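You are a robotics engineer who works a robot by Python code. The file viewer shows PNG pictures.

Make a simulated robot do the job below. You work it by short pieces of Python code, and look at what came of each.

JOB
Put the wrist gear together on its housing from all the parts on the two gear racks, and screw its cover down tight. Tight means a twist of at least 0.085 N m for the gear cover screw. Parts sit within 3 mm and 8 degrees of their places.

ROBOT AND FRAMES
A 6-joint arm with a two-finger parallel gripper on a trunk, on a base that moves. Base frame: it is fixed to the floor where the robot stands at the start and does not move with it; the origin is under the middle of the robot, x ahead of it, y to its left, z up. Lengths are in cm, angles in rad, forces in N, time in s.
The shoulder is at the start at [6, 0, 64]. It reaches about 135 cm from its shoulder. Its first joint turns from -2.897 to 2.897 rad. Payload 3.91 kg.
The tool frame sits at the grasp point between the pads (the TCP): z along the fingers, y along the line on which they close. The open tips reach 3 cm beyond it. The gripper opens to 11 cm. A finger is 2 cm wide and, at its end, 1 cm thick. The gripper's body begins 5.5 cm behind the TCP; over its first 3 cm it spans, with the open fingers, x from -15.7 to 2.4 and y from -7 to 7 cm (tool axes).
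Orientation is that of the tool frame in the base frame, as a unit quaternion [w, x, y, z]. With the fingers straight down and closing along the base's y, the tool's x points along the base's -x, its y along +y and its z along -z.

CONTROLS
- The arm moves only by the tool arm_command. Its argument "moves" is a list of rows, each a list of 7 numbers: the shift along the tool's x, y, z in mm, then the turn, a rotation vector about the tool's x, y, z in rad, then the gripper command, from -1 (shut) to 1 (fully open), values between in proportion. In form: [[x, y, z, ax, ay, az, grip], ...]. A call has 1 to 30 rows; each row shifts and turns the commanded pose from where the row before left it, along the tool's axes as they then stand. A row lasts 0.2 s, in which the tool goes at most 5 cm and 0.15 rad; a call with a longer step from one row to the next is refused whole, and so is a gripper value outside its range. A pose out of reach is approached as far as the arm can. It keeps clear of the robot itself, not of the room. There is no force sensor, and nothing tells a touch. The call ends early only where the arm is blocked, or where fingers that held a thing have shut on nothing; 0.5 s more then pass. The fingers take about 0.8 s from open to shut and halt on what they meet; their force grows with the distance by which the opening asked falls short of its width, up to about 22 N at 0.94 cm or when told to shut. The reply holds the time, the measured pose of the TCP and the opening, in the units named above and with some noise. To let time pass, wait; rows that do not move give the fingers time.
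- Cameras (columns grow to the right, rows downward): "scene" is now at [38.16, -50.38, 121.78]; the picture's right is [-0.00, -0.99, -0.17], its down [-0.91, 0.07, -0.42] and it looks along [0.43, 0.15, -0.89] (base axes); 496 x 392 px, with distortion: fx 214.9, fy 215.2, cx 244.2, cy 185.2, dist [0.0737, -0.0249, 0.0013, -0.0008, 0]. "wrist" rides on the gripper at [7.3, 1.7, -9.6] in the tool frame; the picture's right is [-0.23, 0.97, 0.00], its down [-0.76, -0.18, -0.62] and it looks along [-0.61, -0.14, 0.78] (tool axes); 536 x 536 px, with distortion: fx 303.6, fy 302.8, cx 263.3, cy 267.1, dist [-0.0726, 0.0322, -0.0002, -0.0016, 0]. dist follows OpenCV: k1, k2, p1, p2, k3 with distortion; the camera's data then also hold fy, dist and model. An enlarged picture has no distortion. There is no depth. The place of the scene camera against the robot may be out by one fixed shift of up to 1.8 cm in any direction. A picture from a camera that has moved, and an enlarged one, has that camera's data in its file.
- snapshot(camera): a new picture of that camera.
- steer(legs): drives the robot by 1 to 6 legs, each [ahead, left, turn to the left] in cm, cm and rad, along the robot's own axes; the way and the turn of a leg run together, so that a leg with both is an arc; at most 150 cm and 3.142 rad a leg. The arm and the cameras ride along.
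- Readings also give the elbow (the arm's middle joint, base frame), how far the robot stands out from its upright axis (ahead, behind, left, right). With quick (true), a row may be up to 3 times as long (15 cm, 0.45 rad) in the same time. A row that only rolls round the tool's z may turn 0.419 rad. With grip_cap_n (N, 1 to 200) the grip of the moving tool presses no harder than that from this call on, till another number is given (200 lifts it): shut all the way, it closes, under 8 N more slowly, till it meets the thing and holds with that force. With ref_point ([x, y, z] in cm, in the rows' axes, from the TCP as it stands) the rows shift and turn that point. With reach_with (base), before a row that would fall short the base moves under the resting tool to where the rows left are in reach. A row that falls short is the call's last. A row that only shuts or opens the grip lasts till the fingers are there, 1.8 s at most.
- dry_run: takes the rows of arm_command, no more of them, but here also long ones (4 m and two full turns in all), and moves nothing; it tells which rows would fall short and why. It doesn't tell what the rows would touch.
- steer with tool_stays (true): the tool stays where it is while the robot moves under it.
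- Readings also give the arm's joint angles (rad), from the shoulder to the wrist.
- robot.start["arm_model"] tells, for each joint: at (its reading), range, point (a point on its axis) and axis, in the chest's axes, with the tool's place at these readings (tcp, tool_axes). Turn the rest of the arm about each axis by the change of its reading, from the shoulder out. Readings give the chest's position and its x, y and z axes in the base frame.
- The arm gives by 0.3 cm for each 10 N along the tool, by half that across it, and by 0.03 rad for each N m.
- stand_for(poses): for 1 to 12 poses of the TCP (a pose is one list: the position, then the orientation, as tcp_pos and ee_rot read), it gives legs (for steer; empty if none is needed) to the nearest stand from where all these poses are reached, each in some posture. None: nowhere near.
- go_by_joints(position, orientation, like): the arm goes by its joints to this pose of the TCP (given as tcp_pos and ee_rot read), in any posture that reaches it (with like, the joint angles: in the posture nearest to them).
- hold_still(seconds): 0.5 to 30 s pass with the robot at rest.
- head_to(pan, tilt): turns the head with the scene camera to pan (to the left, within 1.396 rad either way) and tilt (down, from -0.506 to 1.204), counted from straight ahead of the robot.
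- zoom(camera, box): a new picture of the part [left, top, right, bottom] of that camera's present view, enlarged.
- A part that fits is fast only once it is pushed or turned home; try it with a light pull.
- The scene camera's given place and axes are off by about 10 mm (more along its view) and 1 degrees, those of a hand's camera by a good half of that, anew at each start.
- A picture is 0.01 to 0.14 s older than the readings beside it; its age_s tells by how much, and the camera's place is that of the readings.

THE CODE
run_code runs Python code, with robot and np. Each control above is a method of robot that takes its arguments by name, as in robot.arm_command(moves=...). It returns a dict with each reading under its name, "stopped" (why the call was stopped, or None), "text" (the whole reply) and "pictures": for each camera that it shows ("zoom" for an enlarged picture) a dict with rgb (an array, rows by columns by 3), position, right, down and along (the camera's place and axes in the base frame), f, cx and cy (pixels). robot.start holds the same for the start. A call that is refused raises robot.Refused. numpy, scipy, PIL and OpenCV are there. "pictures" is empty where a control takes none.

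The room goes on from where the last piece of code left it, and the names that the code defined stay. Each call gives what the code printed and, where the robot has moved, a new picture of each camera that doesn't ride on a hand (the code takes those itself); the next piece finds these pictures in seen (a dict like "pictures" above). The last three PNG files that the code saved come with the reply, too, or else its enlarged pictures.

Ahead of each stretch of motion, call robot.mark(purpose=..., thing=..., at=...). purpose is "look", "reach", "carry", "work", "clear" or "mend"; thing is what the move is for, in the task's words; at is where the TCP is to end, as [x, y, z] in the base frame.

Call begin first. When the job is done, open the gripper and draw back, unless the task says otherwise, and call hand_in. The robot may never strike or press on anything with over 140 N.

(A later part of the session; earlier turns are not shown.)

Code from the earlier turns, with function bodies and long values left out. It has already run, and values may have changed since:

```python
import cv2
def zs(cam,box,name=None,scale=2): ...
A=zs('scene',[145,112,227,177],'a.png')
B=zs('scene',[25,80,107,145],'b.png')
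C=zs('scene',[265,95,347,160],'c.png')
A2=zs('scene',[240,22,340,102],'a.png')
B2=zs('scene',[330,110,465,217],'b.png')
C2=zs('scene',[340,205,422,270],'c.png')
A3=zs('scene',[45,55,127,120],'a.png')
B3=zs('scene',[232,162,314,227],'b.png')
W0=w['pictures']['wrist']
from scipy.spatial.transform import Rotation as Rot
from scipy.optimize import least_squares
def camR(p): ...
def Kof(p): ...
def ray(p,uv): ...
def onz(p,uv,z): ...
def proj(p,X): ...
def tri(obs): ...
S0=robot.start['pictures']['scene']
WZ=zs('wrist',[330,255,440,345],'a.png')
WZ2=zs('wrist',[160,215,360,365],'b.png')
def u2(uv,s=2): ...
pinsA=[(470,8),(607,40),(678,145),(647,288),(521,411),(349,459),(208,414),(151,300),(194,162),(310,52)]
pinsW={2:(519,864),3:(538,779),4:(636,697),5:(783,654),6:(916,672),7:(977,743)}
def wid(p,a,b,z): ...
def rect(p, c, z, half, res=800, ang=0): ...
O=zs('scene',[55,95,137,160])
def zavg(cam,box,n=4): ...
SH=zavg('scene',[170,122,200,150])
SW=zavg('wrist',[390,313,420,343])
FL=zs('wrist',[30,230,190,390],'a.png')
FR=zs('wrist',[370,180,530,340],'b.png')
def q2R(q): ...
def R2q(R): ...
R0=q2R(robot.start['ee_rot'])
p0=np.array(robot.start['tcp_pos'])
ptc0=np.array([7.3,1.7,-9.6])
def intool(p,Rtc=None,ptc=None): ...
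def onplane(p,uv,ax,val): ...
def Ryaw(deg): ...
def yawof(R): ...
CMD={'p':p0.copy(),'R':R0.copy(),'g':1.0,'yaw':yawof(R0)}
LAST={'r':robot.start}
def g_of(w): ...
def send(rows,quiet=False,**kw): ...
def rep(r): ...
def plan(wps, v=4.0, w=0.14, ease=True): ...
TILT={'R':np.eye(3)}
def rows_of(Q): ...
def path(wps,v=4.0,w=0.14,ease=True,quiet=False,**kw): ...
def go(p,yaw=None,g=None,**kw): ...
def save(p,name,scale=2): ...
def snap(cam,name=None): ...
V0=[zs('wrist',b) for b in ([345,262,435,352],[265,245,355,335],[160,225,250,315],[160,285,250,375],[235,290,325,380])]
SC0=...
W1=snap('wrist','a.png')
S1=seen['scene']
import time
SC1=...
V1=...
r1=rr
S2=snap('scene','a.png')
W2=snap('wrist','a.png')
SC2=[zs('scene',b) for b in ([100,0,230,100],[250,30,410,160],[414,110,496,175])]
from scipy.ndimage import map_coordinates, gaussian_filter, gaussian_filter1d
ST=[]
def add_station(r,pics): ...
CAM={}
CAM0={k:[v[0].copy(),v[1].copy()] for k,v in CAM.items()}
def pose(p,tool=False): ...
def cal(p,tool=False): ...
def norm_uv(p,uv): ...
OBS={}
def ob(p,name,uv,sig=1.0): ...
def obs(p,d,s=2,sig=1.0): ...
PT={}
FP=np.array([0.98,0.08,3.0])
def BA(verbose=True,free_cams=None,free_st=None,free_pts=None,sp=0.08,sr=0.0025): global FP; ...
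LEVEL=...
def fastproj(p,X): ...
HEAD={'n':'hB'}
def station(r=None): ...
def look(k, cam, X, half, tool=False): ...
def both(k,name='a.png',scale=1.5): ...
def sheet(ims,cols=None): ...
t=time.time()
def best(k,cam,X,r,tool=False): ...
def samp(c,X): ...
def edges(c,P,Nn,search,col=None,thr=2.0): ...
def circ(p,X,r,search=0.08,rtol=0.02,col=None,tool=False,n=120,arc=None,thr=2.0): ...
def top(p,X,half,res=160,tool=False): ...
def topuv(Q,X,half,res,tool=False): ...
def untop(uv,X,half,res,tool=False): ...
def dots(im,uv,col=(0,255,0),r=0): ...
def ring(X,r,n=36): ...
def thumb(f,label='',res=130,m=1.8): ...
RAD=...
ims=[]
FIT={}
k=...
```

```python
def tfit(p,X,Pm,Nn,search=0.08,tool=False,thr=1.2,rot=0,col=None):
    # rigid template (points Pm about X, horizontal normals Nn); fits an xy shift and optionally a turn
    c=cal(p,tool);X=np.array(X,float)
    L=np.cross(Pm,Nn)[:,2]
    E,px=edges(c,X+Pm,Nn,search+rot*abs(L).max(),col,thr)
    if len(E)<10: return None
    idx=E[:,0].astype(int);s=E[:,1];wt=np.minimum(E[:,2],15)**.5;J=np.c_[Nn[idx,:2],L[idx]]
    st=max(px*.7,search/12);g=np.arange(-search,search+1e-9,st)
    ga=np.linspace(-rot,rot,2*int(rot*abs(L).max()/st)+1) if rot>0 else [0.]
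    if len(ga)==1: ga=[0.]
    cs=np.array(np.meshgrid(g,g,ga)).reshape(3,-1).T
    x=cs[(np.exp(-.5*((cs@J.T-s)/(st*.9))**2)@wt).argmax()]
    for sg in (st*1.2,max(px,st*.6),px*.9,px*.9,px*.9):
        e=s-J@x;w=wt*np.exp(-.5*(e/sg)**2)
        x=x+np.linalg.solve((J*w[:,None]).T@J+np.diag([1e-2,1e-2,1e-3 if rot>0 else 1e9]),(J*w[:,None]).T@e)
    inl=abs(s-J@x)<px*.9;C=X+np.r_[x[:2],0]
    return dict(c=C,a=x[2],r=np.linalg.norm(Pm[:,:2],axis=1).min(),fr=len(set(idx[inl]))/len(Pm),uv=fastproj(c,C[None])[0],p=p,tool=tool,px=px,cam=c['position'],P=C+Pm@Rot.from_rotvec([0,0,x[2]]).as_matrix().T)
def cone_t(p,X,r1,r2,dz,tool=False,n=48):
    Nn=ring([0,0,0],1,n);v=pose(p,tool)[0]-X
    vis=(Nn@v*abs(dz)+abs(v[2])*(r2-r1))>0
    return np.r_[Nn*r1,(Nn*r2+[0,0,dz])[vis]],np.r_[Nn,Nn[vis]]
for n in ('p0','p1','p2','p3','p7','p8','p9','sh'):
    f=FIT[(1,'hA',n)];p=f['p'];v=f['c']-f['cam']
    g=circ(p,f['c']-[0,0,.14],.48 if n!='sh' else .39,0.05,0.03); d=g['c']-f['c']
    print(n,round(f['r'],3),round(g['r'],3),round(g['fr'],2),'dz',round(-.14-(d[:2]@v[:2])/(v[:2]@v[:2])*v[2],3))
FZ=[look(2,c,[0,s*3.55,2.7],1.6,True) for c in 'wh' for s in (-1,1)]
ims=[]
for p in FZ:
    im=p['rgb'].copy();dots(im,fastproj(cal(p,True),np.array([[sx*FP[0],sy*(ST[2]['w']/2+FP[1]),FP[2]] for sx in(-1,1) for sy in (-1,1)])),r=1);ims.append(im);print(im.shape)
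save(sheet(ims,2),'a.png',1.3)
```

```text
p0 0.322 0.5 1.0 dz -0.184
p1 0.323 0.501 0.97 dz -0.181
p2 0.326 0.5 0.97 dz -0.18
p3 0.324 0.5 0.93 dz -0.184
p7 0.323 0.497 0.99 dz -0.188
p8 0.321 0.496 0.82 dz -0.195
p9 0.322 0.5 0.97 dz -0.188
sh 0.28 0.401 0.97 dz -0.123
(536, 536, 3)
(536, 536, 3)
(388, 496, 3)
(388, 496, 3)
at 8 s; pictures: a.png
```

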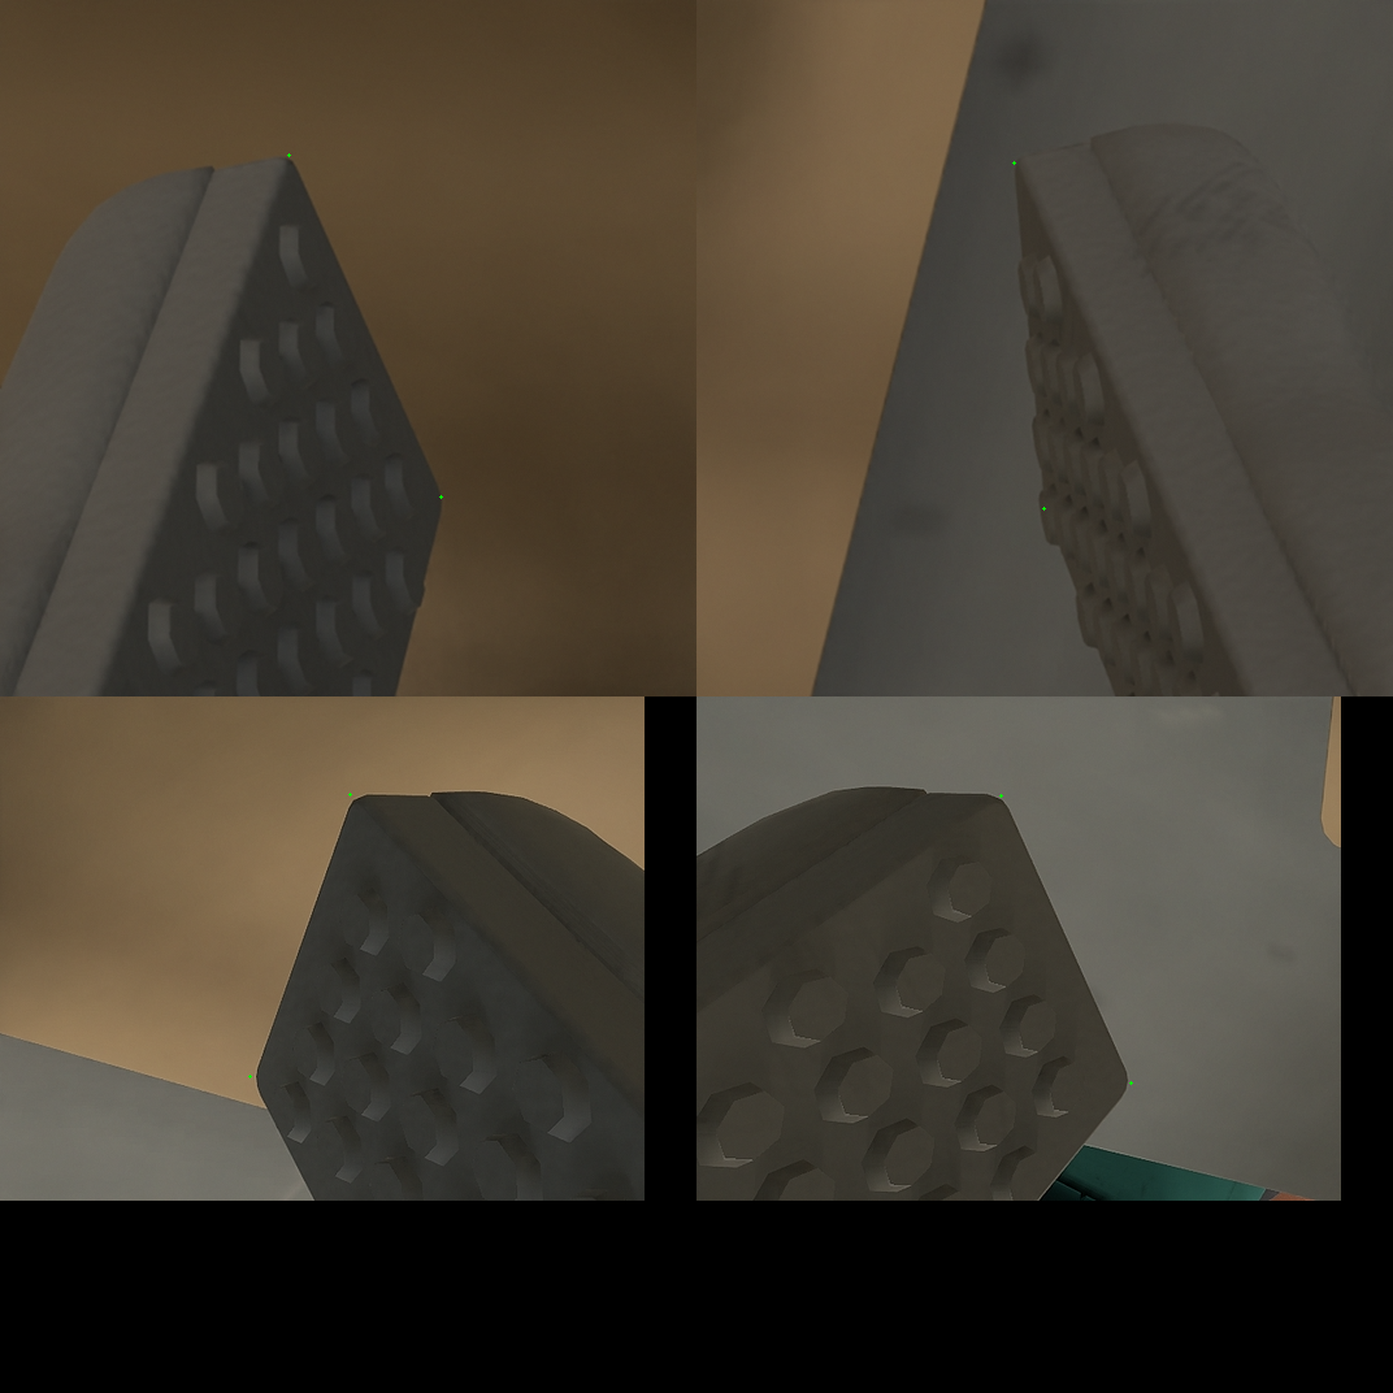

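```python
o=536*1.3
obs(FZ[0],{'F+-':(290,157),'F--':(442,498)},1.3,3);obs(FZ[1],{'F++':(1015-o,163)},1.3,3)
obs(FZ[2],{'F--':(355,798-o),'F+-':(256,1078-o)},1.3,4);obs(FZ[3],{'F-+':(1002-o,798-o),'F++':(1128-o,1083-o)},1.3,4)
RAD.update({'qL':.878,'qR':.878,'r1':.345,'r2':.345,'r3':.345,'r4':.345,'brg':2.258,'ch1':.426,'ch2':.426})
def fitpt(k,cam,n,search=0.08,X=None):
    X=PT[n] if X is None else X
    p=best(k,cam,X,max(RAD[n]*1.15,.6))
    if p is None: return None
    if n[0]=='p' and len(n)==2: return tfit(p,X,*cone_t(p,X,.321,.5,-.18),search)
    if n=='sh': return tfit(p,X,*cone_t(p,X,.28,.4,-.12),search)
    return circ(p,X,RAD[n],search,0.015)
def auto(ks,names,search=0.08,minfr=0.7,name='a.png',cols=11,clear=True):
    ims=[]
    for k in ks:
        for cam in sorted({p['cam'] for p in ST[k]['pics']}):
            for n in names:
                f=fitpt(k,cam,n,search)
                if clear: OBS.pop((k,cam,n),None)
                if f and f['fr']>=minfr:
                    FIT[(k,cam,n)]=f;ob(f['p'],n,f['uv'],.4*max(1,f['p']['f']/1300));ims.append(thumb(f,'%d%s %s'%(k,cam,n)))
    if name and ims: save(sheet(ims,min(cols,len(ims))),name,1)
auto(range(3),list(RAD),0.14);BA(False);auto(range(3),list(RAD),0.06);BA()
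PINS=['p%d'%i for i in range(10)];HN=PINS+['sh','qL','qR']
def housing():
    global HC,PHI
    P=np.array([PT[n] for n in PINS]);HC=P.mean(0);a=np.degrees(np.arctan2(*(P-HC)[:,1::-1].T));PHI=np.mean((a+36*np.arange(10)+180)%360-180)
    print('HC',HC,'R',np.linalg.norm(P-HC,axis=1),'phi',PHI,'sh',PT['sh']-HC,'q',PT['qL']-HC,PT['qR']-HC,np.linalg.norm(PT['qL']-PT['qR']),np.linalg.norm(PT['ch1']-PT['ch2']))
housing();print(PT['brg'],PT['r1'])
```

```text
rms 0.35 n 81 FP [0.952 0.082 3.   ] bad []
w [ 7.817  1.673 -9.642] [ 0.131  0.591 -0.135]
hA [-14.906   0.536  -2.938] [ 0.329  1.037 -0.146]
hB [-3.624 -0.698 -1.488] [ 0.511  0.915 -0.243]
st 0 [-0.019  0.001 -0.007] [ 0.05   0.013 -0.08 ] vs cmd [-0.019  0.001 -0.007] n 38 rms 0.42
st 1 [ 0.068 -0.005  0.001] [0.032 0.034 0.007] vs cmd [-0.112  0.045 -0.019] n 29 rms 0.28
st 2 [-0.046  0.004  0.006] [-0.073 -0.009  0.107] vs cmd [-0.006  0.024  0.056] n 14 rms 0.26
HC [ 63.221 -33.911  91.162] R [4.394 4.396 4.398 4.4   4.396 4.384 4.398 4.398 4.391 4.39 ] phi -5.610688351348313 sh [-0.007 -0.007  0.502] q [2.55  5.861 0.677] [-2.562 -5.857  0.678] 12.784829200741964 12.810666897306069
[ 50.656 -50.781  87.555] [ 48.032 -44.491  86.775]
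at 8 s; pictures: a.png
```

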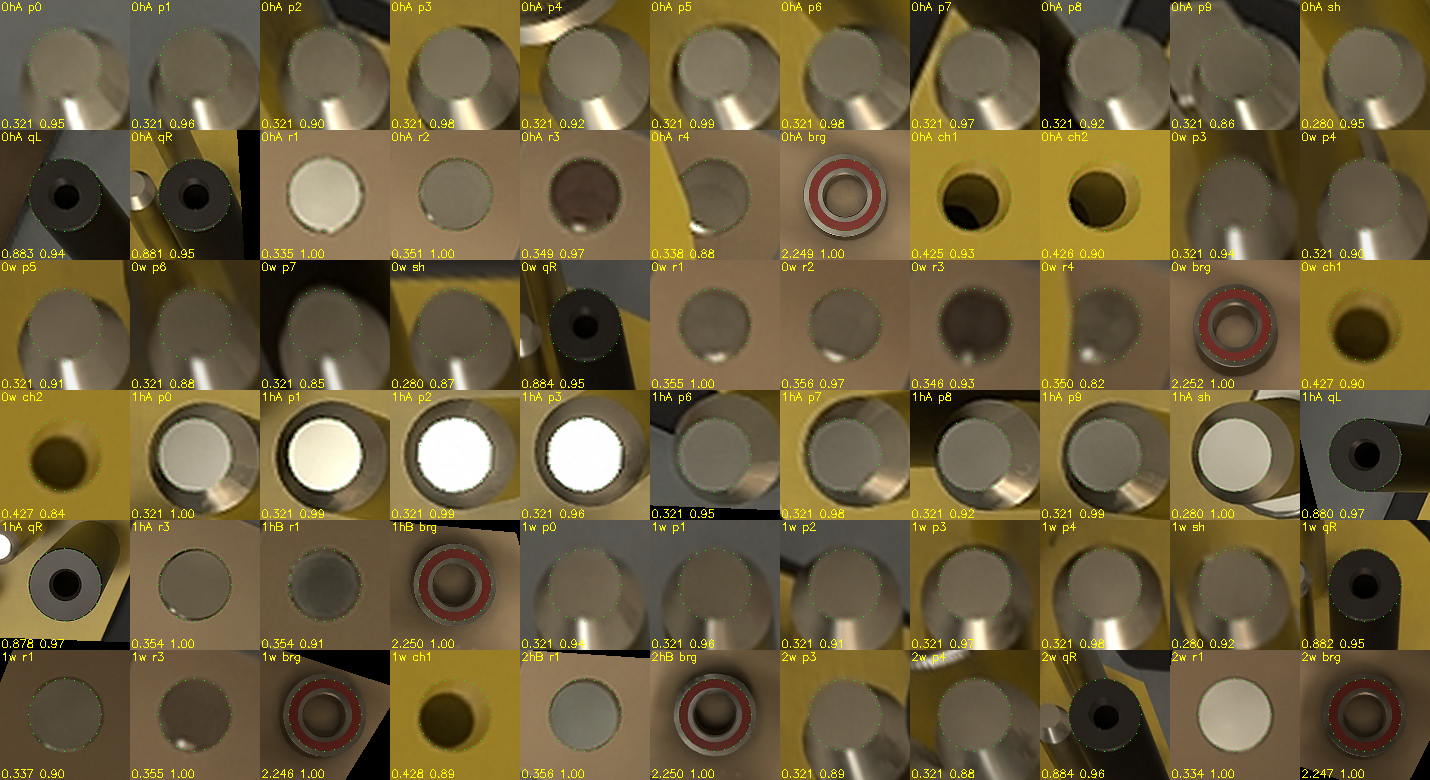

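```python
from scipy.ndimage import maximum_filter
def profile(pics,cxy,rr,zz,dr=0.01,dz=0.02,n=48,tool=False,topn=14,cap=6):
    rs=np.arange(*rr,dr);zs_=np.arange(*zz,dz);Nn=ring([0,0,0],1,n);S=np.zeros((len(zs_),len(rs)))
    for p in pics:
        c=cal(p,tool);px=np.linalg.norm(np.r_[cxy[:2],zz[0]]-c['position'])/min(c['f'],1500)
        for i,z in enumerate(zs_):
            I,ok=samp(c,np.r_[cxy[:2],z]+Nn[:,None]*rs[None,:,None])
            g=np.linalg.norm(gaussian_filter1d(I,max(px/dr*.8,.8),axis=1,order=1),axis=2)*px/dr*ok
            pk=(g==maximum_filter(g,(1,3)))*np.minimum(np.maximum(g-1,0),cap)/cap
            S[i]+=gaussian_filter1d(pk.mean(0),1.0)*2.5
    S/=len(pics);m=(S==maximum_filter(S,(7,5)));ii,jj=np.where(m);o=np.argsort(-S[ii,jj])[:topn]
    out=sorted([(round(zs_[ii[a]],2),round(rs[jj[a]],2),round(S[ii[a],jj[a]],2)) for a in o],reverse=True)
    return [tuple(map(float,q)) for q in out]
print('shaft',profile([SH,SW,SC1[1],best(1,'w',HC-[0,0,2],2)],HC,(.2,1.6),(85.5,92),topn=20))
print('post',profile([A,WZ,SC1[2],best(2,'w',PT['qR']-[0,0,4],1)],PT['qR'],(.15,1.1),(85.5,92.2),topn=8))
print('brg',profile([FIT[k]['p'] for k in FIT if k[2]=='brg'],PT['brg'],(1.1,3),(86.5,87.8),topn=12))
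hubp=onz(cal(C),u2((511,271)),93)[0]
print(tri([(cal(C),u2((520,348))),(cal(WZ2),u2((672,826)))]),hubp)
```

```text
shaft [(91.66, 0.28, 0.58), (91.54, 0.4, 0.64), (91.34, 0.24, 0.27), (90.92, 0.51, 0.35), (90.92, 0.4, 0.4), (90.9, 0.59, 0.42), (90.76, 0.48, 0.28), (90.74, 0.38, 0.26), (90.08, 0.66, 0.28), (90.0, 0.6, 0.39), (89.94, 0.65, 0.41), (89.82, 0.75, 0.47), (89.14, 1.03, 0.34), (89.14, 0.76, 0.4), (89.1, 1.08, 0.38), (88.2, 1.09, 0.34), (88.14, 1.2, 0.4), (88.04, 1.3, 0.44), (87.36, 1.3, 0.31), (86.76, 0.23, 0.27)]
post [(92.12, 0.2, 0.18), (91.88, 0.39, 0.4), (91.82, 0.9, 0.37), (91.78, 0.31, 0.45), (91.72, 0.37, 0.19), (87.7, 1.05, 0.19), (87.58, 1.05, 0.22), (87.4, 0.9, 0.43)]
brg [(87.56, 2.25, 0.78), (87.56, 1.69, 0.77), (87.56, 1.4, 0.65), (87.52, 2.58, 0.52), (87.48, 1.32, 0.56), (87.18, 1.57, 0.21), (87.02, 1.52, 0.21), (87.02, 1.24, 0.22), (86.9, 1.18, 0.23), (86.84, 1.32, 0.28), (86.78, 2.6, 0.33), (86.66, 1.39, 0.21)]
(array([ 59.634, -56.817,  93.292]), [0.004706768735909535, 0.004706768735934931]) [ 61.158 -56.913  93.   ]
at 8 s; pictures: none, as the robot has not moved
```

```python
print(onplane(cal(FL,True),u2([(841,96),(797,101),(755,112),(690,185),(615,330),(525,373),(420,550),(330,680),(180,912),(400,960)]),0,.952)+[0,5.505,0])
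print(onplane(cal(FR,True),u2([(87,131),(137,118),(222,112),(330,215),(385,290),(485,292),(650,460),(1005,815),(665,925)]),0,.952)-[0,5.505,0])
def station(tiles=True):
    r=LAST['r']; w=[snap('wrist')]; h=[snap('scene')]
    if tiles:
        for y in (0,120,240):
            for x in (0,94,188,282,376): w.append(zs('wrist',[x,y,x+160,y+160]))
        for y in (0,88,176):
            for x in (0,112,224,334): h.append(zs('scene',[x,y,x+162,y+128]))
    k=add_station(r,[('w',w),(HEAD['n'],h)]); ST[k]['W']=w[0]; ST[k]['H']=h[0]
    return k
robot.mark(purpose='reach',thing='bearing',at=[50.66,-50.78,90.1])
r=path([([50.66,-50.78,92.5],-5.4,None),([50.66,-50.78,90.08],-5.4,None)],v=2.0)
k=station(False)
for c in 'wh': look(k,c,PT['brg'],3);look(k,c,PT['r1'],1.2)
auto([k],['brg','r1'],0.25,0.4,None);BA(free_cams=[],free_st=[k],free_pts=[])
print(ST[k]['R'].T@(PT['brg']-ST[k]['p']));both(k)
```

```text
[[ 0.952 -0.085  3.002]
 [ 0.952 -0.48   3.066]
 [ 0.952 -0.827  3.029]
 [ 0.952 -1.039  2.119]
 [ 0.952 -0.944  0.412]
 [ 0.952 -1.485  0.109]
 [ 0.952 -1.439 -1.515]
 [ 0.952 -1.503 -2.501]
 [ 0.952 -1.53  -3.983]
 [ 0.952 -0.027 -4.462]]
[[ 0.952  0.09   3.024]
 [ 0.952  0.447  3.063]
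 [ 0.952  0.969  2.899]
 [ 0.952  1.059  1.299]
 [ 0.952  1.001  0.361]
 [ 0.952  1.466  0.149]
 [ 0.952  1.476 -1.589]
 [ 0.952  1.511 -4.143]
 [ 0.952  0.079 -4.441]]
t 10.1 tcp [50.45, -50.85, 90.18] yaw -5.27 err [-0.21 -0.07  0.1 ] roterr [0.125 0.224 0.127] w 6.94 j7 -0.759 stop None
rms 0.35 n 84 FP [0.952 0.082 3.   ] bad []
st 3 [0.04  0.097 0.014] [-0.084 -0.034  0.095] vs cmd [-0.17   0.027  0.114] n 3 rms 0.25
[-0.177 -0.015  2.638]
at 10 s; pictures: scene, a.png
```

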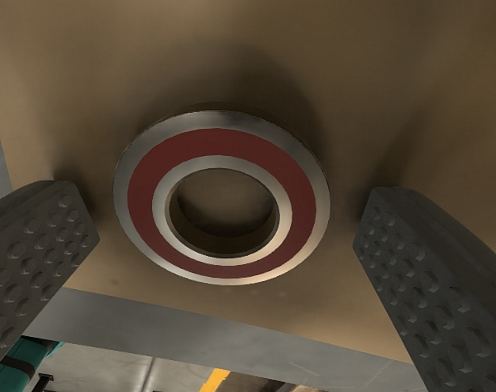

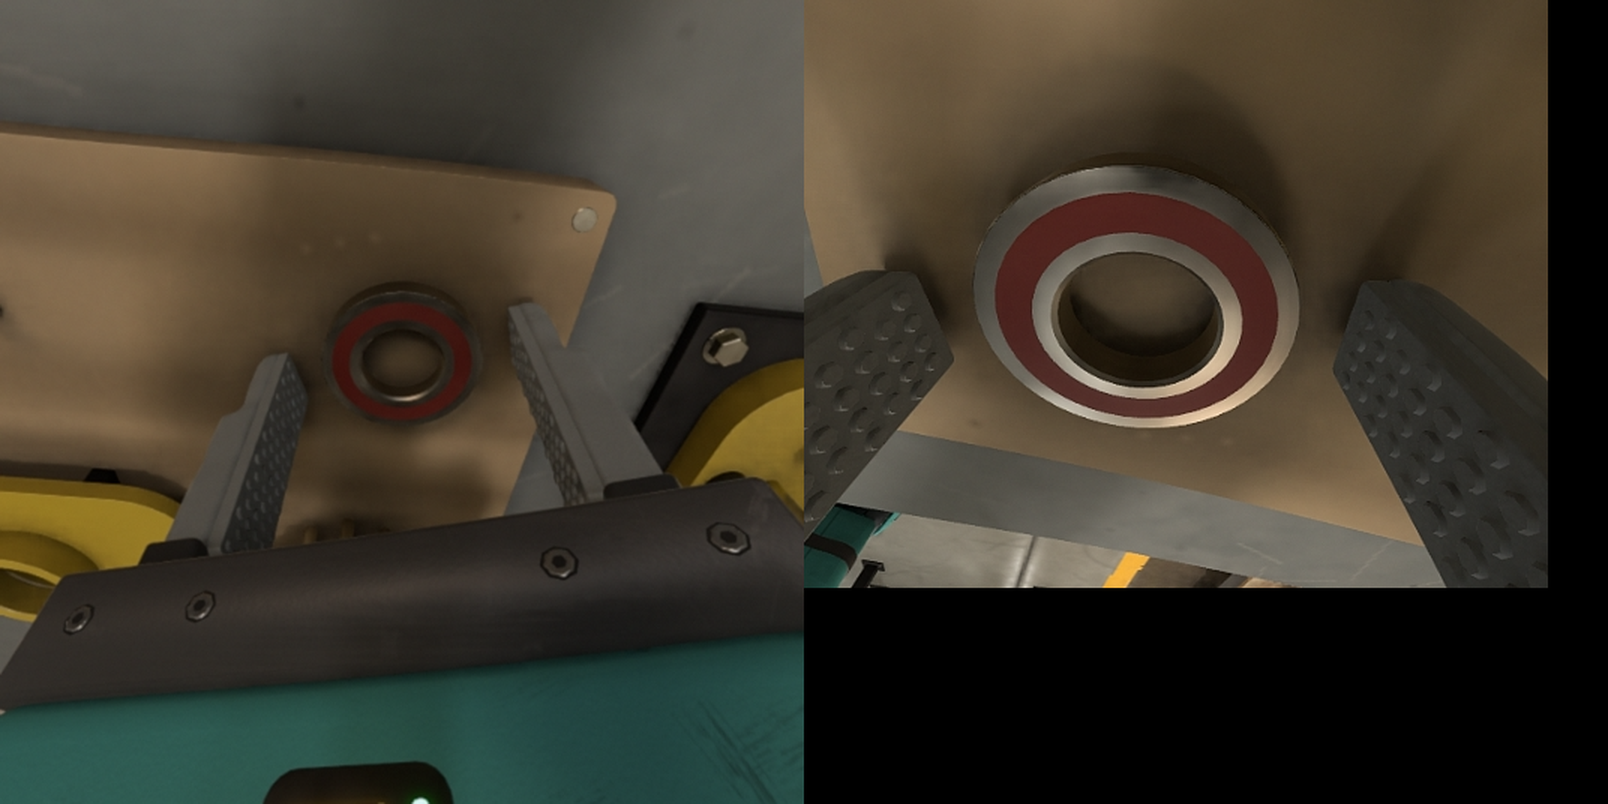

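```python
def shut(cap=None,quiet=False):
    kw={} if cap is None else dict(grip_cap_n=cap)
    return send([[0,0,0,0,0,0,-1]],quiet=quiet,**kw)
def rel(d,dyaw=0,g=None,**kw): return go(CMD['p']+np.array(d,float),CMD['yaw']+dyaw,g,**kw)
def relshut(d,dyaw=0,cap=15,w=None):
    Q=plan([(CMD['p']+np.array(d,float),CMD['yaw']+dyaw,None if w is None else g_of(w))]);rows=rows_of(Q);rows+= [np.r_[np.zeros(6),rows[-1][6]],np.r_[np.zeros(6),-1]]
    r=send(rows,grip_cap_n=cap);CMD['yaw']=Q[-1][3];return r
r=relshut([0.17,-0.02,-0.09],cap=14,w=6.0)
k=station(False)
for c in 'wh': look(k,c,PT['brg'],3);look(k,c,PT['r1'],1.2)
def held(k,X,r,search=0.3,rtol=0.03,tool=True,name='b.png',arc=None,col=None):
    X=np.array(X,float)
    for it in range(3):
        fs=[circ(best(k,c,X,r*1.05,tool),X,r,search if it==0 else .05,rtol*(3 if it==0 else 1),tool=tool,arc=arc,col=col) for c in 'wh']
        X,e=tri([(cal(f['p'],tool),f['uv']) for f in fs])
    print('centre',X,'miss %.3f'%e[0],'r',[round(float(f['r']),3) for f in fs],'fr',[round(f['fr'],2) for f in fs])
    if name: save(sheet([thumb(f,'',450,1.5) for f in fs]),name,1)
    return X
Xb=held(k,[0,0,2.55],2.25)
```

```text
t 11.6 tcp [50.56, -50.99, 90.22] yaw -5.39 err [-0.27 -0.19  0.23] roterr [0.24  0.218 0.013] w 5.15 j7 -0.757 stop None
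centre [-0.063  0.002  2.614] miss 0.001 r [2.252, 2.251] fr [0.98, 1.0]
at 12 s; pictures: scene, b.png
```

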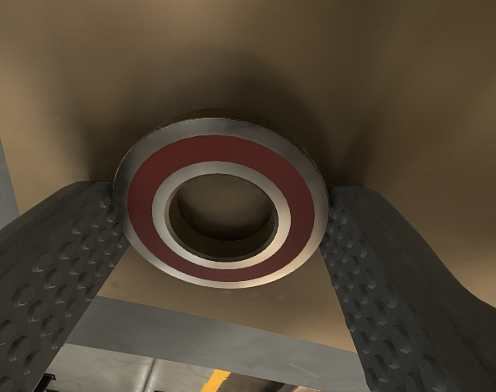

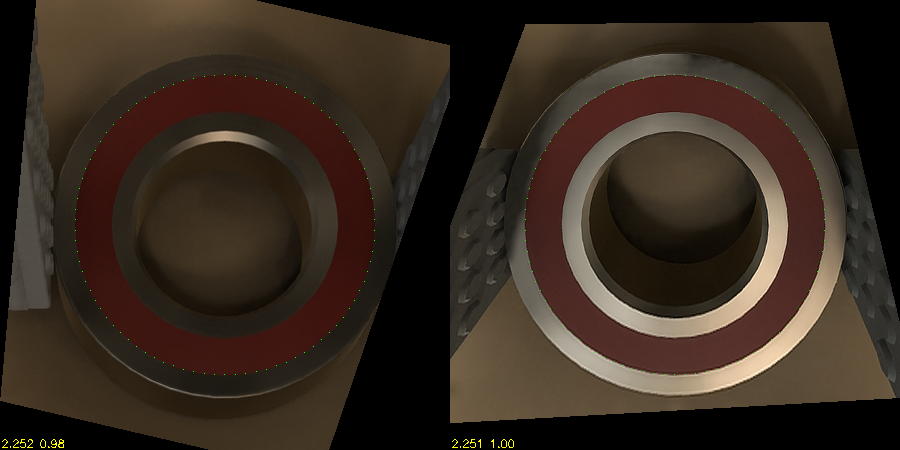

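```python
robot.mark(purpose='carry',thing='bearing',at=[63.2,-33.9,91.3])
c=CMD['p'].copy()
r=path([(c+[0,0,2],None,None),(c+[1.5,2,5.5],None,None),([55.5,-44.2,97.2],None,None),([61.5,-36.2,97.2],None,None),([63.2,-33.91,96.2],-5.6,None),([63.2,-33.91,95.5],-5.6,None)],v=3.0)
def locate(names=None,tiles=True,search=0.35,show='c.png',minfr=0.75):
    k=station(tiles); names=names or HN
    auto([k],names,search,minfr,None);BA(False,free_cams=[],free_st=[k],free_pts=[])
    auto([k],names,0.06,minfr-.05,show);BA(free_cams=[],free_st=[k],free_pts=[])
    s=ST[k];print('pose',s['p'],'yaw %.2f'%yawof(s['R']),'tilt',np.degrees(s['R'][:2,2]));return k
k=locate();both(k)
Xb=held(k,Xb,2.25);print(ST[k]['p']+ST[k]['R']@Xb-HC)
```

```text
t 13.9 tcp [59.43, -38.79, 97.39] yaw -5.62 err [-3.77 -4.88  1.89] roterr [ 0.     0.    -0.016] w 2.1 j7 -0.534 stop stopped in row 8: the held thing left the tool; the commanded pose is now the measured one
time: 13.9
tcp_pos: [59.43, -38.79, 97.39]
ee_rot: [0.0, 0.049, 0.999, 0.0]
grip_width: 2.1
joint angles: [0.628, 0.105, 0.0, 1.628, 0.0, 1.405, -0.534]
elbow: [14.66, -6.66, 122.51]
joints allow a turn about the tool's z of: [3.491, -2.443]
robot x, y, heading: [-0.17, -0.17, -0.002]
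stands out: [70.6, 30.5, 30.5, 45.0]
chest position: [6.16, -0.05, 63.91]
chest axes: [[1.0, 0.0001, -0.0029], [-0.0001, 1.0, 0.0014], [0.0029, -0.0014, 1.0]]
head pan, tilt: [0.042, 0.52]
stopped in row 8: the held thing left the tool; the commanded pose is now the measured one
Traceback (most recent call last):
  File "code23", line 4, in <module>
    r=path([(c+[0,0,2],None,None),(c+[1.5,2,5.5],None,None),([55.5,-44.2,97.2],None,None),([61.5,-36.2,97.2],None,None),([63.2,-33.91,96.2],-5.6,None),([63.2,-33.91,95.5],-5.6,None)],v=3.0)
  File "code10", line 43, in path
    if r['stopped']: print(r['text']); raise RuntimeError('stopped')
                                       ^^^^^^^^^^^^^^^^^^^^^^^^^^^^^
RuntimeError: stopped
at 14 s; pictures: scene
```

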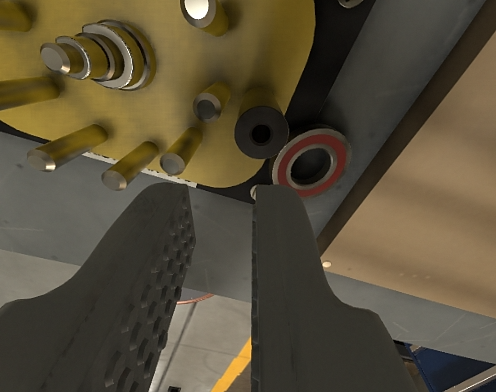

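```python
def resync(r=None):
    r=r or LAST['r'];CMD['p']=np.array(r['tcp_pos'],float);CMD['R']=q2R(r['ee_rot']);y=yawof(CMD['R']);CMD['yaw']=y+360*round((CMD['yaw']-y)/360)
resync()
def locate(names=None,tiles=True,search=0.35,show='c.png',minfr=0.75,k=None):
    if k is None: k=station(tiles)
    names=names or HN
    auto([k],names,search,minfr,None);BA(False,free_cams=[],free_st=[k],free_pts=[])
    auto([k],names,0.06,minfr-.05,show);BA(free_cams=[],free_st=[k],free_pts=[])
    s=ST[k];print('pose',s['p'],'yaw %.2f'%yawof(s['R']),'tilt',np.degrees(s['R'][:2,2]));return k
k=locate();both(k);print(ST[k]['W']['position'],ST[k]['H']['position'])
```

```text
rms 0.53 n 100 FP [0.952 0.082 3.   ] bad [((5, 'hB', 'sh'), np.float64(3.3))]
st 5 [-0.068  0.17   0.028] [0.103 0.079 0.173] vs cmd [-0.068  0.17   0.028] n 16 rms 1.07
pose [ 59.362 -38.62   97.418] yaw -5.44 tilt [-0.079  0.103]
[ 52.26 -36.41 107.01] [ 64.01 -38.68  98.49]
at 14 s; pictures: c.png, a.png
```

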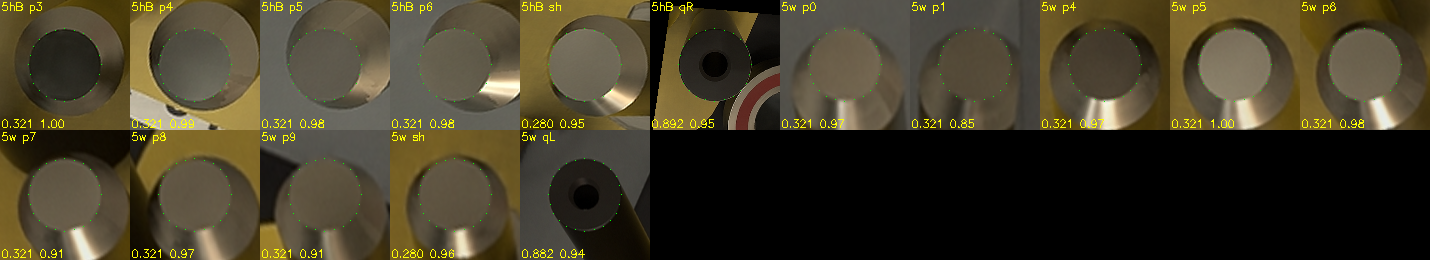

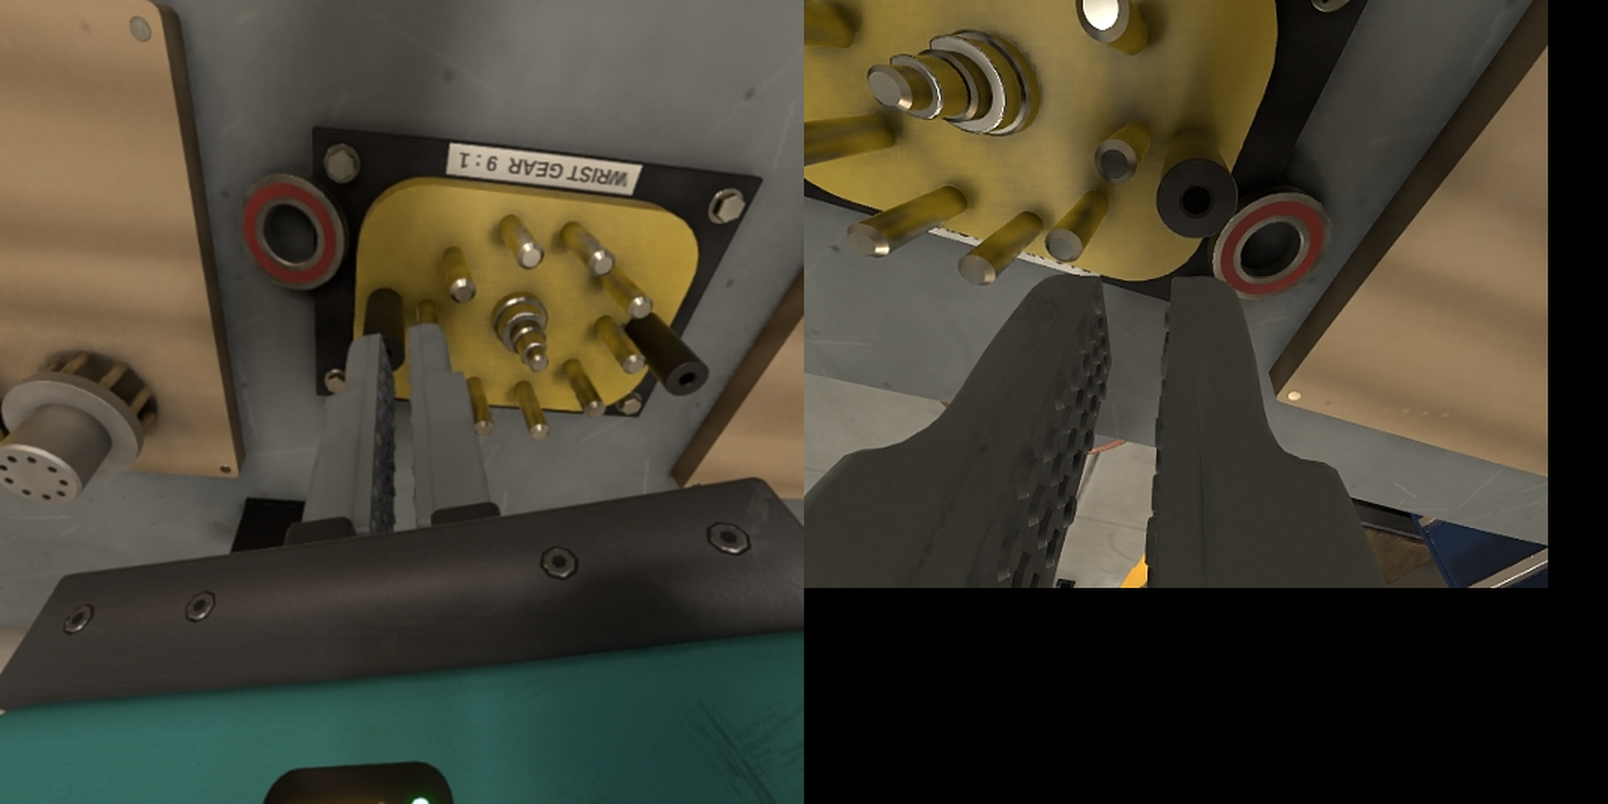

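```python
def circ_m(r,z=0,c=(0,0),n=72,arc=None):
    th=np.linspace(0,2*np.pi,n,endpoint=False) if arc is None else np.radians(np.linspace(*arc,n))
    return np.c_[c[0]+r*np.cos(th),c[1]+r*np.sin(th),np.full(n,z)],np.c_[np.cos(th),np.sin(th),0*th]
def cat(*m): return np.concatenate([a for a,b in m]),np.concatenate([b for a,b in m])
def fit6(pics,model,t,R=None,tool=False,searches=(0.25,0.12,0.06,0.035,0.03),free=(1,1,1,1,1,1),thr=1.5,name='b.png',scale=1.4,pr=True):
    t=np.array(t,float);R=np.eye(3) if R is None else R.copy();cs=[cal(p,tool) for p in pics];free=np.array(free,bool)
    for sr in searches:
        dat=[]
        for c in cs:
            Pm,Nm=model(R.T@(c['position']-t)) if callable(model) else model
            P=t+Pm@R.T;Nn=Nm@R.T;E,px=edges(c,P,Nn,max(sr,2*np.linalg.norm(t-c['position'])/min(c['f'],1500)),None,thr)
            if len(E)==0: dat.append((np.zeros((0,6)),np.zeros(0),np.zeros(0),px,np.zeros(0),len(P)));continue
            i=E[:,0].astype(int);v=P[i]-c['position'];T=np.cross(R[:,2],Nn[i]);m=np.cross(T,v);m/=np.sum(m*Nn[i],1)[:,None]
            dat.append((np.c_[m,np.cross(P[i]-t,m)],E[:,1],np.minimum(E[:,2],15)**.5,px,i,len(P)))
        x=np.zeros(6)
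        for sg in (sr,sr*.6,sr*.4,sr*.3,sr*.3,sr*.3):
            Hh=np.diag(np.where(free,1e-2,1e12));b=np.zeros(6)
            for J,s,w,px,i,n in dat:
                e=s-J@x;ww=w*np.exp(-.5*(e/max(sg,px*.9))**2);Hh=Hh+(J*ww[:,None]).T@J;b+=(J*ww[:,None]).T@e
            x=x+np.linalg.solve(Hh,b)
        t=t+x[:3];R=Rot.from_rotvec(x[3:]).as_matrix()@R
    fr=[round(len(set(i[abs(s-J@x)<max(px,.012)]))/n,2) for J,s,w,px,i,n in dat]
    if pr: print('fit',t,'axis(deg)',np.degrees(R[:2,2]),'ang %.2f'%np.degrees(np.arctan2(R[1,0],R[0,0])),'fr',fr)
    if name:
        ims=[]
        for c in cs:
            im=cv2.resize(c['rgb'],None,fx=scale,fy=scale,interpolation=cv2.INTER_CUBIC);im=(255*(im/255.)**.7).astype(np.uint8)
            Pm,Nm=model(R.T@(c['position']-t)) if callable(model) else model
            ims.append(dots(im,(fastproj(c,t+Pm@R.T)+.5)*scale-.5,r=1 if len(Pm)<250 else 0))
        save(sheet(ims,2),name,1)
    return t,R
BA();housing()
M_brg=cat(circ_m(2.25),circ_m(1.69))
X,_=tri([(cal(ST[k]['W']),u2((293,232),1.5)),(cal(ST[k]['H']),u2((1272-804,247),1.5))]);print(X,_)
pp=[look(k,c,X,4) for c in 'wh']
tb,Rb=fit6(pp,M_brg,X,Rot.from_rotvec(np.radians(10)*np.array([.917,-.4,0])).as_matrix(),free=(1,1,1,1,1,0))
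print('bolt',tri([(cal(ST[k]['W']),u2((341,163),1.5)),(cal(WZ),u2((379,375))),(cal(ST[2]['H']),u2((829-804,101),1.5))]))
print('plate corner',tri([(cal(ST[k]['W']),u2((313,127),1.5)),(cal(ST[2]['H']),u2((890-804,152),1.5))]),'foot',tri([(cal(WZ),u2((330,279))),(cal(ST[2]['H']),u2((902-804,150),1.5))]))
p=best(4,'h',[0,0,2.6],3.5,True);im=cv2.resize(ST[4]['H']['rgb'],None,fx=2.5,fy=2.5,interpolation=cv2.INTER_CUBIC);im=(255*(im/255.)**.6).astype(np.uint8)
dots(im,(fastproj(cal(ST[4]['H'],True),np.array([[sx*FP[0],sy*(5.15/2+FP[1]),z] for sx in(-1,1) for sy in (-1,1) for z in np.arange(-1,3.01,.25)]))+.5)*2.5-.5,r=1);save(im,'a.png',1)
```

```text
rms 0.35 n 100 FP [0.949 0.076 3.   ] bad []
w [ 7.801  1.672 -9.634] [ 0.114  0.614 -0.098]
hA [-14.917   0.523  -2.921] [ 0.313  1.061 -0.109]
hB [-3.611 -0.701 -1.48 ] [ 0.496  0.872 -0.203]
st 0 [-0.03   0.006 -0.016] [ 0.02  -0.018 -0.167] vs cmd [-0.03   0.006 -0.016] n 38 rms 0.45
st 1 [ 0.082 -0.06  -0.001] [-0.006  0.021 -0.081] vs cmd [-0.098 -0.01  -0.021] n 29 rms 0.33
st 2 [-0.047 -0.061 -0.002] [-0.067 -0.023  0.038] vs cmd [-0.007 -0.041  0.048] n 14 rms 0.28
st 3 [0.04  0.032 0.004] [-0.027 -0.012  0.057] vs cmd [-0.17  -0.038  0.104] n 3 rms 0.07
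st 5 [-0.038  0.085  0.016] [0.103 0.068 0.12 ] vs cmd [-0.038  0.085  0.016] n 16 rms 0.21
HC [ 63.257 -34.006  91.149] R [4.394 4.396 4.396 4.396 4.395 4.394 4.395 4.395 4.393 4.392] phi -5.726765787367393 sh [-0.002 -0.002  0.499] q [2.565 5.851 0.677] [-2.571 -5.85   0.677] 12.778707005426135 12.808469780004712
[ 56.491 -43.015  85.849] [0.09759619809059263, 0.0975961980906104]
fit [ 56.546 -42.939  85.995] axis(deg) [-12.234  -0.344] ang 0.72 fr [0.3, 0.45]
bolt (array([ 54.56 , -39.66 ,  86.154]), [0.10107220700112172, 0.04180183789640785, 0.06810574274027988])
plate corner (array([ 52.91 , -40.287,  85.563]), [0.027549195564890026, 0.027549195564880585]) foot (array([ 52.917, -40.28 ,  85.01 ]), [0.00972222723944657, 0.009722227239442632])
at 14 s; pictures: b.png, a.png
```

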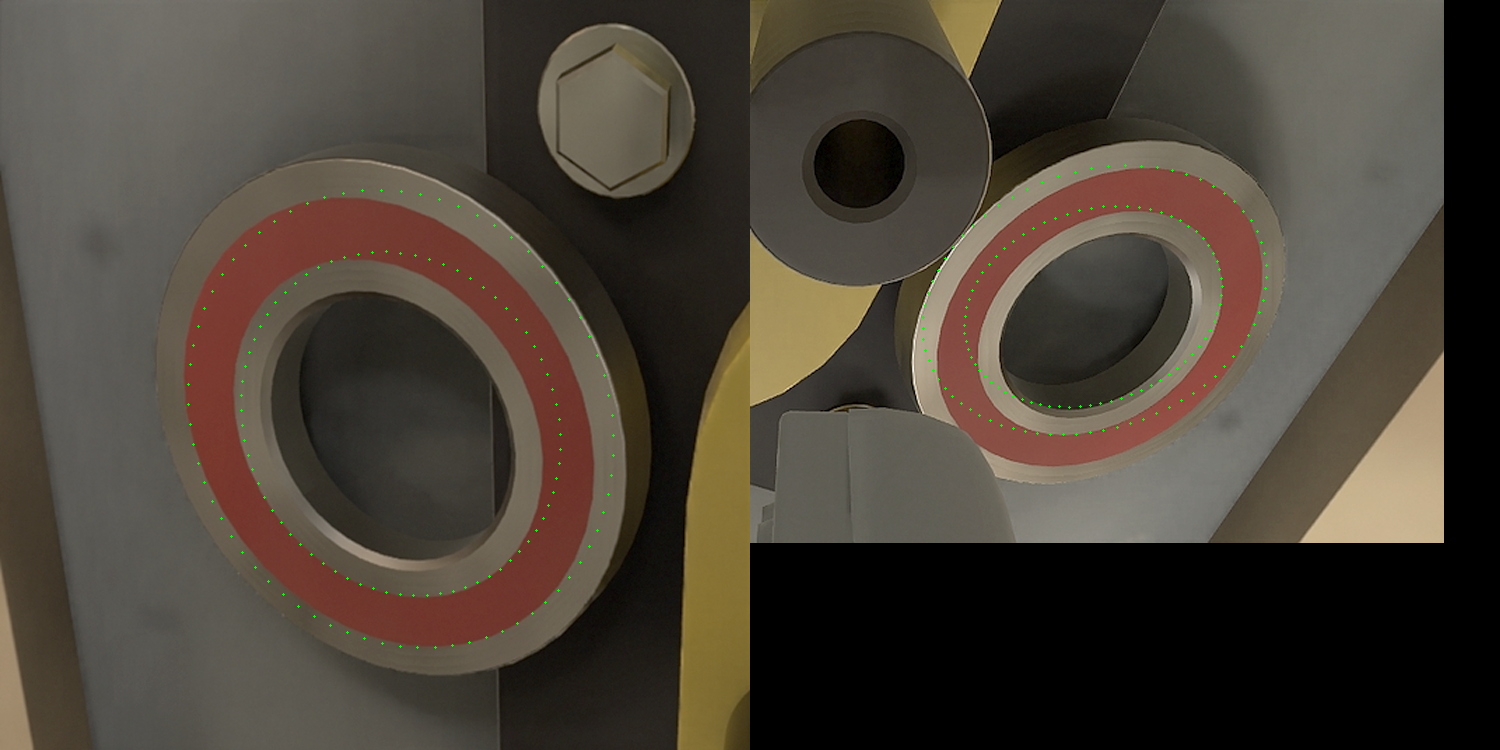

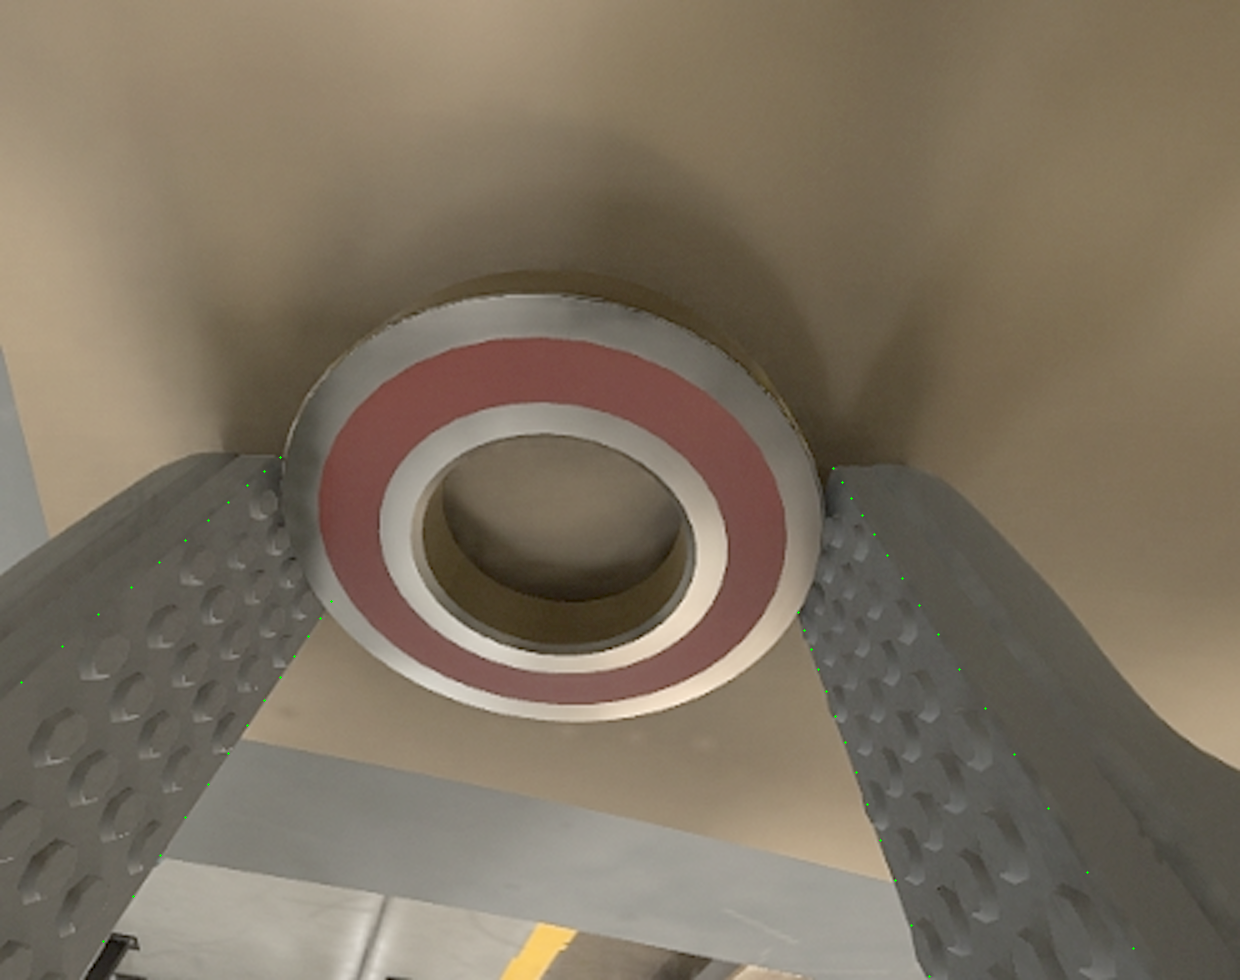

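```python
def redpts(p):
    a=p['rgb'].astype(float);m=((a[...,0]>1.9*a[...,1])&(a[...,0]>30)).astype(np.uint8)
    m=cv2.morphologyEx(m,cv2.MORPH_OPEN,np.ones((3,3)))
    cs,_=cv2.findContours(m,cv2.RETR_LIST,cv2.CHAIN_APPROX_NONE);cs=sorted(cs,key=cv2.contourArea,reverse=True)
    return cs[0][::5,0].astype(float),cs[1][::5,0].astype(float)
def brgfit(pp,X,tool=False):
    D=[(cal(p,tool)['position'],ray(cal(p,tool),q),r) for p in pp for q,r in zip(redpts(p),(2.25,1.69))]
    def f(x):
        n=Rot.from_rotvec([x[3],x[4],0]).apply([0,0,1]);o=[]
        for c,v,r in D: o.append(np.linalg.norm(c+v*(((x[:3]-c)@n)/(v@n))[:,None]-x[:3],axis=1)-r)
        return np.concatenate(o)
    x=least_squares(f,np.r_[X,0,0],loss='cauchy',f_scale=.05).x
    return fit6(pp,M_brg,x[:3],Rot.from_rotvec([x[3],x[4],0]).as_matrix(),tool=tool,free=(1,1,1,1,1,0),searches=(.08,.04,.03))
tb,Rb=brgfit(pp,X)
ux=np.array([np.cos(np.radians(PHI-18)),np.sin(np.radians(PHI-18)),0]);uy=np.array([-ux[1],ux[0],0])
def hf(X): d=np.array(X)-HC;return np.array([d@ux,d@uy,X[2]])
print(hf(tb),Rb[:,2]@ux,Rb[:,2]@uy,'bolt',hf([54.56,-39.66,86.15]),'corner',hf([52.91,-40.287,85.56]),'r1',hf(PT['r1']))
for uv in [(356,290),(357,250),(372,200),(410,178),(520,192)]: print('housing edge',hf(onz(cal(ST[k]['W']),u2(uv,1.5),87.35)[0]))
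for uv in [(187,130),(205,250)]: print('rack edge',hf(onz(cal(ST[k]['W']),u2(uv,1.5),86.75)[0]))
print('hub',hf([61.05,-56.9,93.3]))
print('key',tri([(cal(A2),u2((410,462))),(cal(SC1[5]),u2((339,490)))]),tri([(cal(A2),u2((222,66))),(cal(SC1[5]),u2((240,73)))]))
```

```text
fit [ 56.48  -42.991  86.351] axis(deg) [ -5.488 -12.43 ] ang -0.61 fr [1.0, 1.0]
[ -2.589 -10.952  86.351] -0.0003924443919984179 -0.23714604827523036 bolt [-5.687 -8.676 86.15 ] corner [-6.945 -9.914 85.56 ] r1 [ -9.681 -15.775  86.766]
housing edge [-0.645 -7.788 87.35 ]
housing edge [-2.537 -7.813 87.35 ]
housing edge [-4.699 -7.278 87.35 ]
housing edge [-5.685 -5.808 87.35 ]
housing edge [-5.587 -1.266 87.35 ]
rack edge [ -6.636 -14.717  86.75 ]
rack edge [ -1.78  -14.752  86.75 ]
hub [  7.191 -21.847  93.3  ]
key (array([ 76.342, -53.934,  89.92 ]), [0.01698373524216278, 0.01698373524213263]) (array([ 78.455, -50.808,  96.947]), [0.005650093253636588, 0.005650093253615562])
at 14 s; pictures: b.png
```

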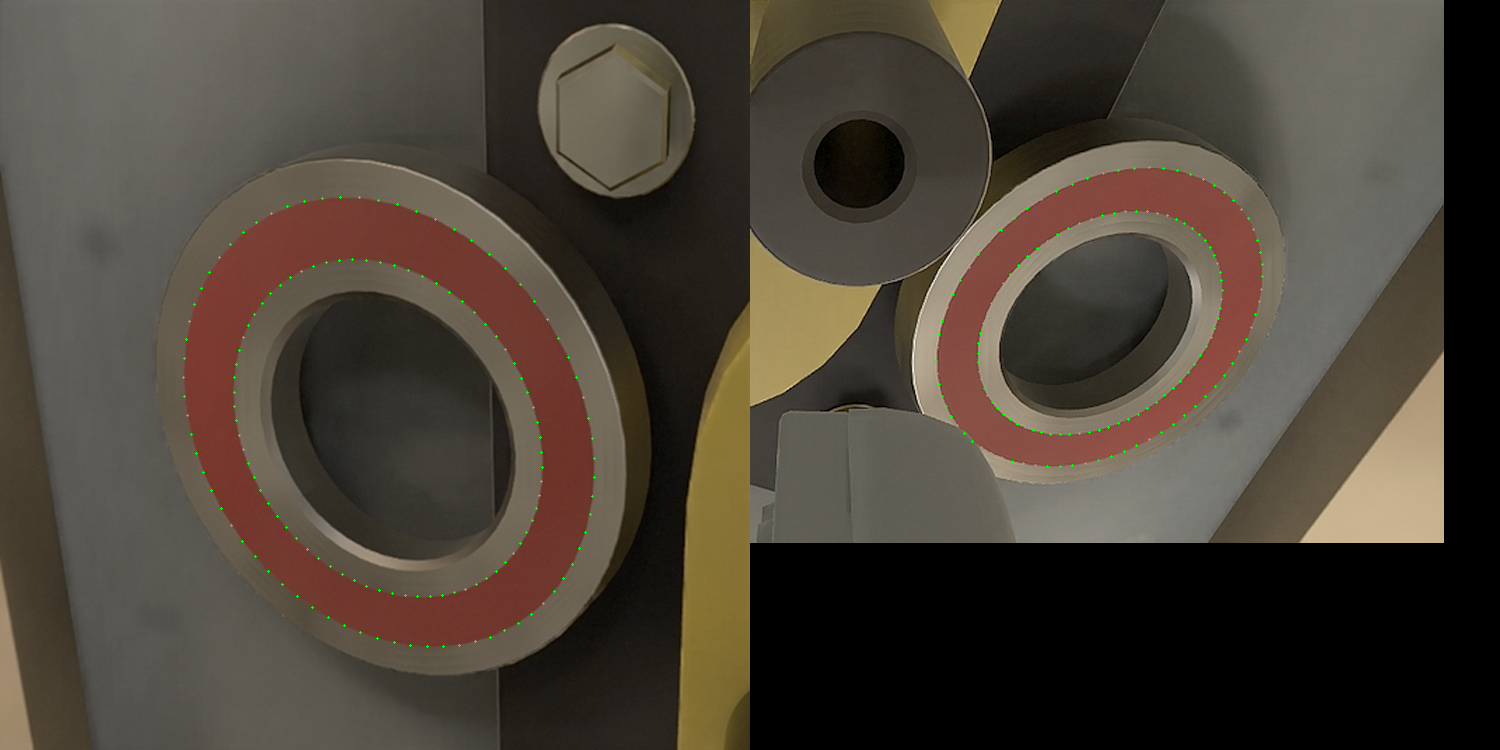

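```python
ax=Rb[:,2];cr=np.cross([0,0,1],ax);TILT['R']=Rot.from_rotvec(cr/np.linalg.norm(cr)*np.arccos(ax[2])).as_matrix()
tg=tb+ax*2.32
robot.mark(purpose='mend',thing='bearing',at=tg.tolist())
def path(wps,v=4.0,w=0.14,ease=True,quiet=False,blend=1.0,tail=(),**kw):
    Q=plan(wps,v,w,ease);p=CMD['p'].copy();R=CMD['R'].copy();rows=[]
    E=Rot.from_matrix(R@(TILT['R']@Ryaw(CMD['yaw'])).T).as_rotvec()
    for i,q in enumerate(Q):
        Rn=Rot.from_rotvec(E*max(0,1-(i+1)/(len(Q)*blend))).as_matrix()@TILT['R']@Ryaw(q[3])
        rows.append(np.r_[R.T@(q[:3]-p)*10,Rot.from_matrix(R.T@Rn).as_rotvec(),np.clip(q[4],-1,1)]);p=q[:3].copy();R=Rn
    rows+=[np.r_[np.zeros(6),rows[-1][6] if g is None else g] for g in tail]
    for i in range(0,len(rows),30):
        r=send(rows[i:i+30],quiet=quiet,**kw);CMD['yaw']=Q[min(i+29,len(Q)-1)][3]
        if r['stopped']: print(r['text']);resync();raise RuntimeError('stopped')
    return r
r=path([(tg+ax*8.5,58,g_of(6.6)),(tg+ax*5,66.3,None),(tg+ax*1.6,66.3,None)],v=2.5,w=0.13,blend=.75)
k=locate(HN+['r1']);both(k)
pp=[look(k,c,tb,3.5) for c in 'wh'];s=ST[k]
tt,Rt=brgfit(pp,s['R'].T@(tb-s['p']),True);print(s['p']+s['R']@tt,tb)
```

```text
t 17.6 tcp [56.03, -43.82, 90.14] yaw 66.31 err [-0.075  0.021 -0.019] roterr [0.237 0.032 0.039] w 6.58 j7 -2.004 stop None
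rms 0.35 n 101 FP [0.949 0.076 3.   ] bad []
st 6 [0.037 0.017 0.004] [ 0.003 -0.005 -0.006] vs cmd [-0.038  0.038 -0.016] n 1 rms 0.02
pose [ 56.067 -43.803  90.144] yaw 66.31 tilt [ 5.455 12.666]
fit [-0.028 -0.134  4.03 ] axis(deg) [-1.233 -0.334] ang -0.00 fr [0.63, 0.33]
[ 56.584 -42.941  86.239] [ 56.48  -42.991  86.351]
at 18 s; pictures: scene, c.png, a.png, b.png
```

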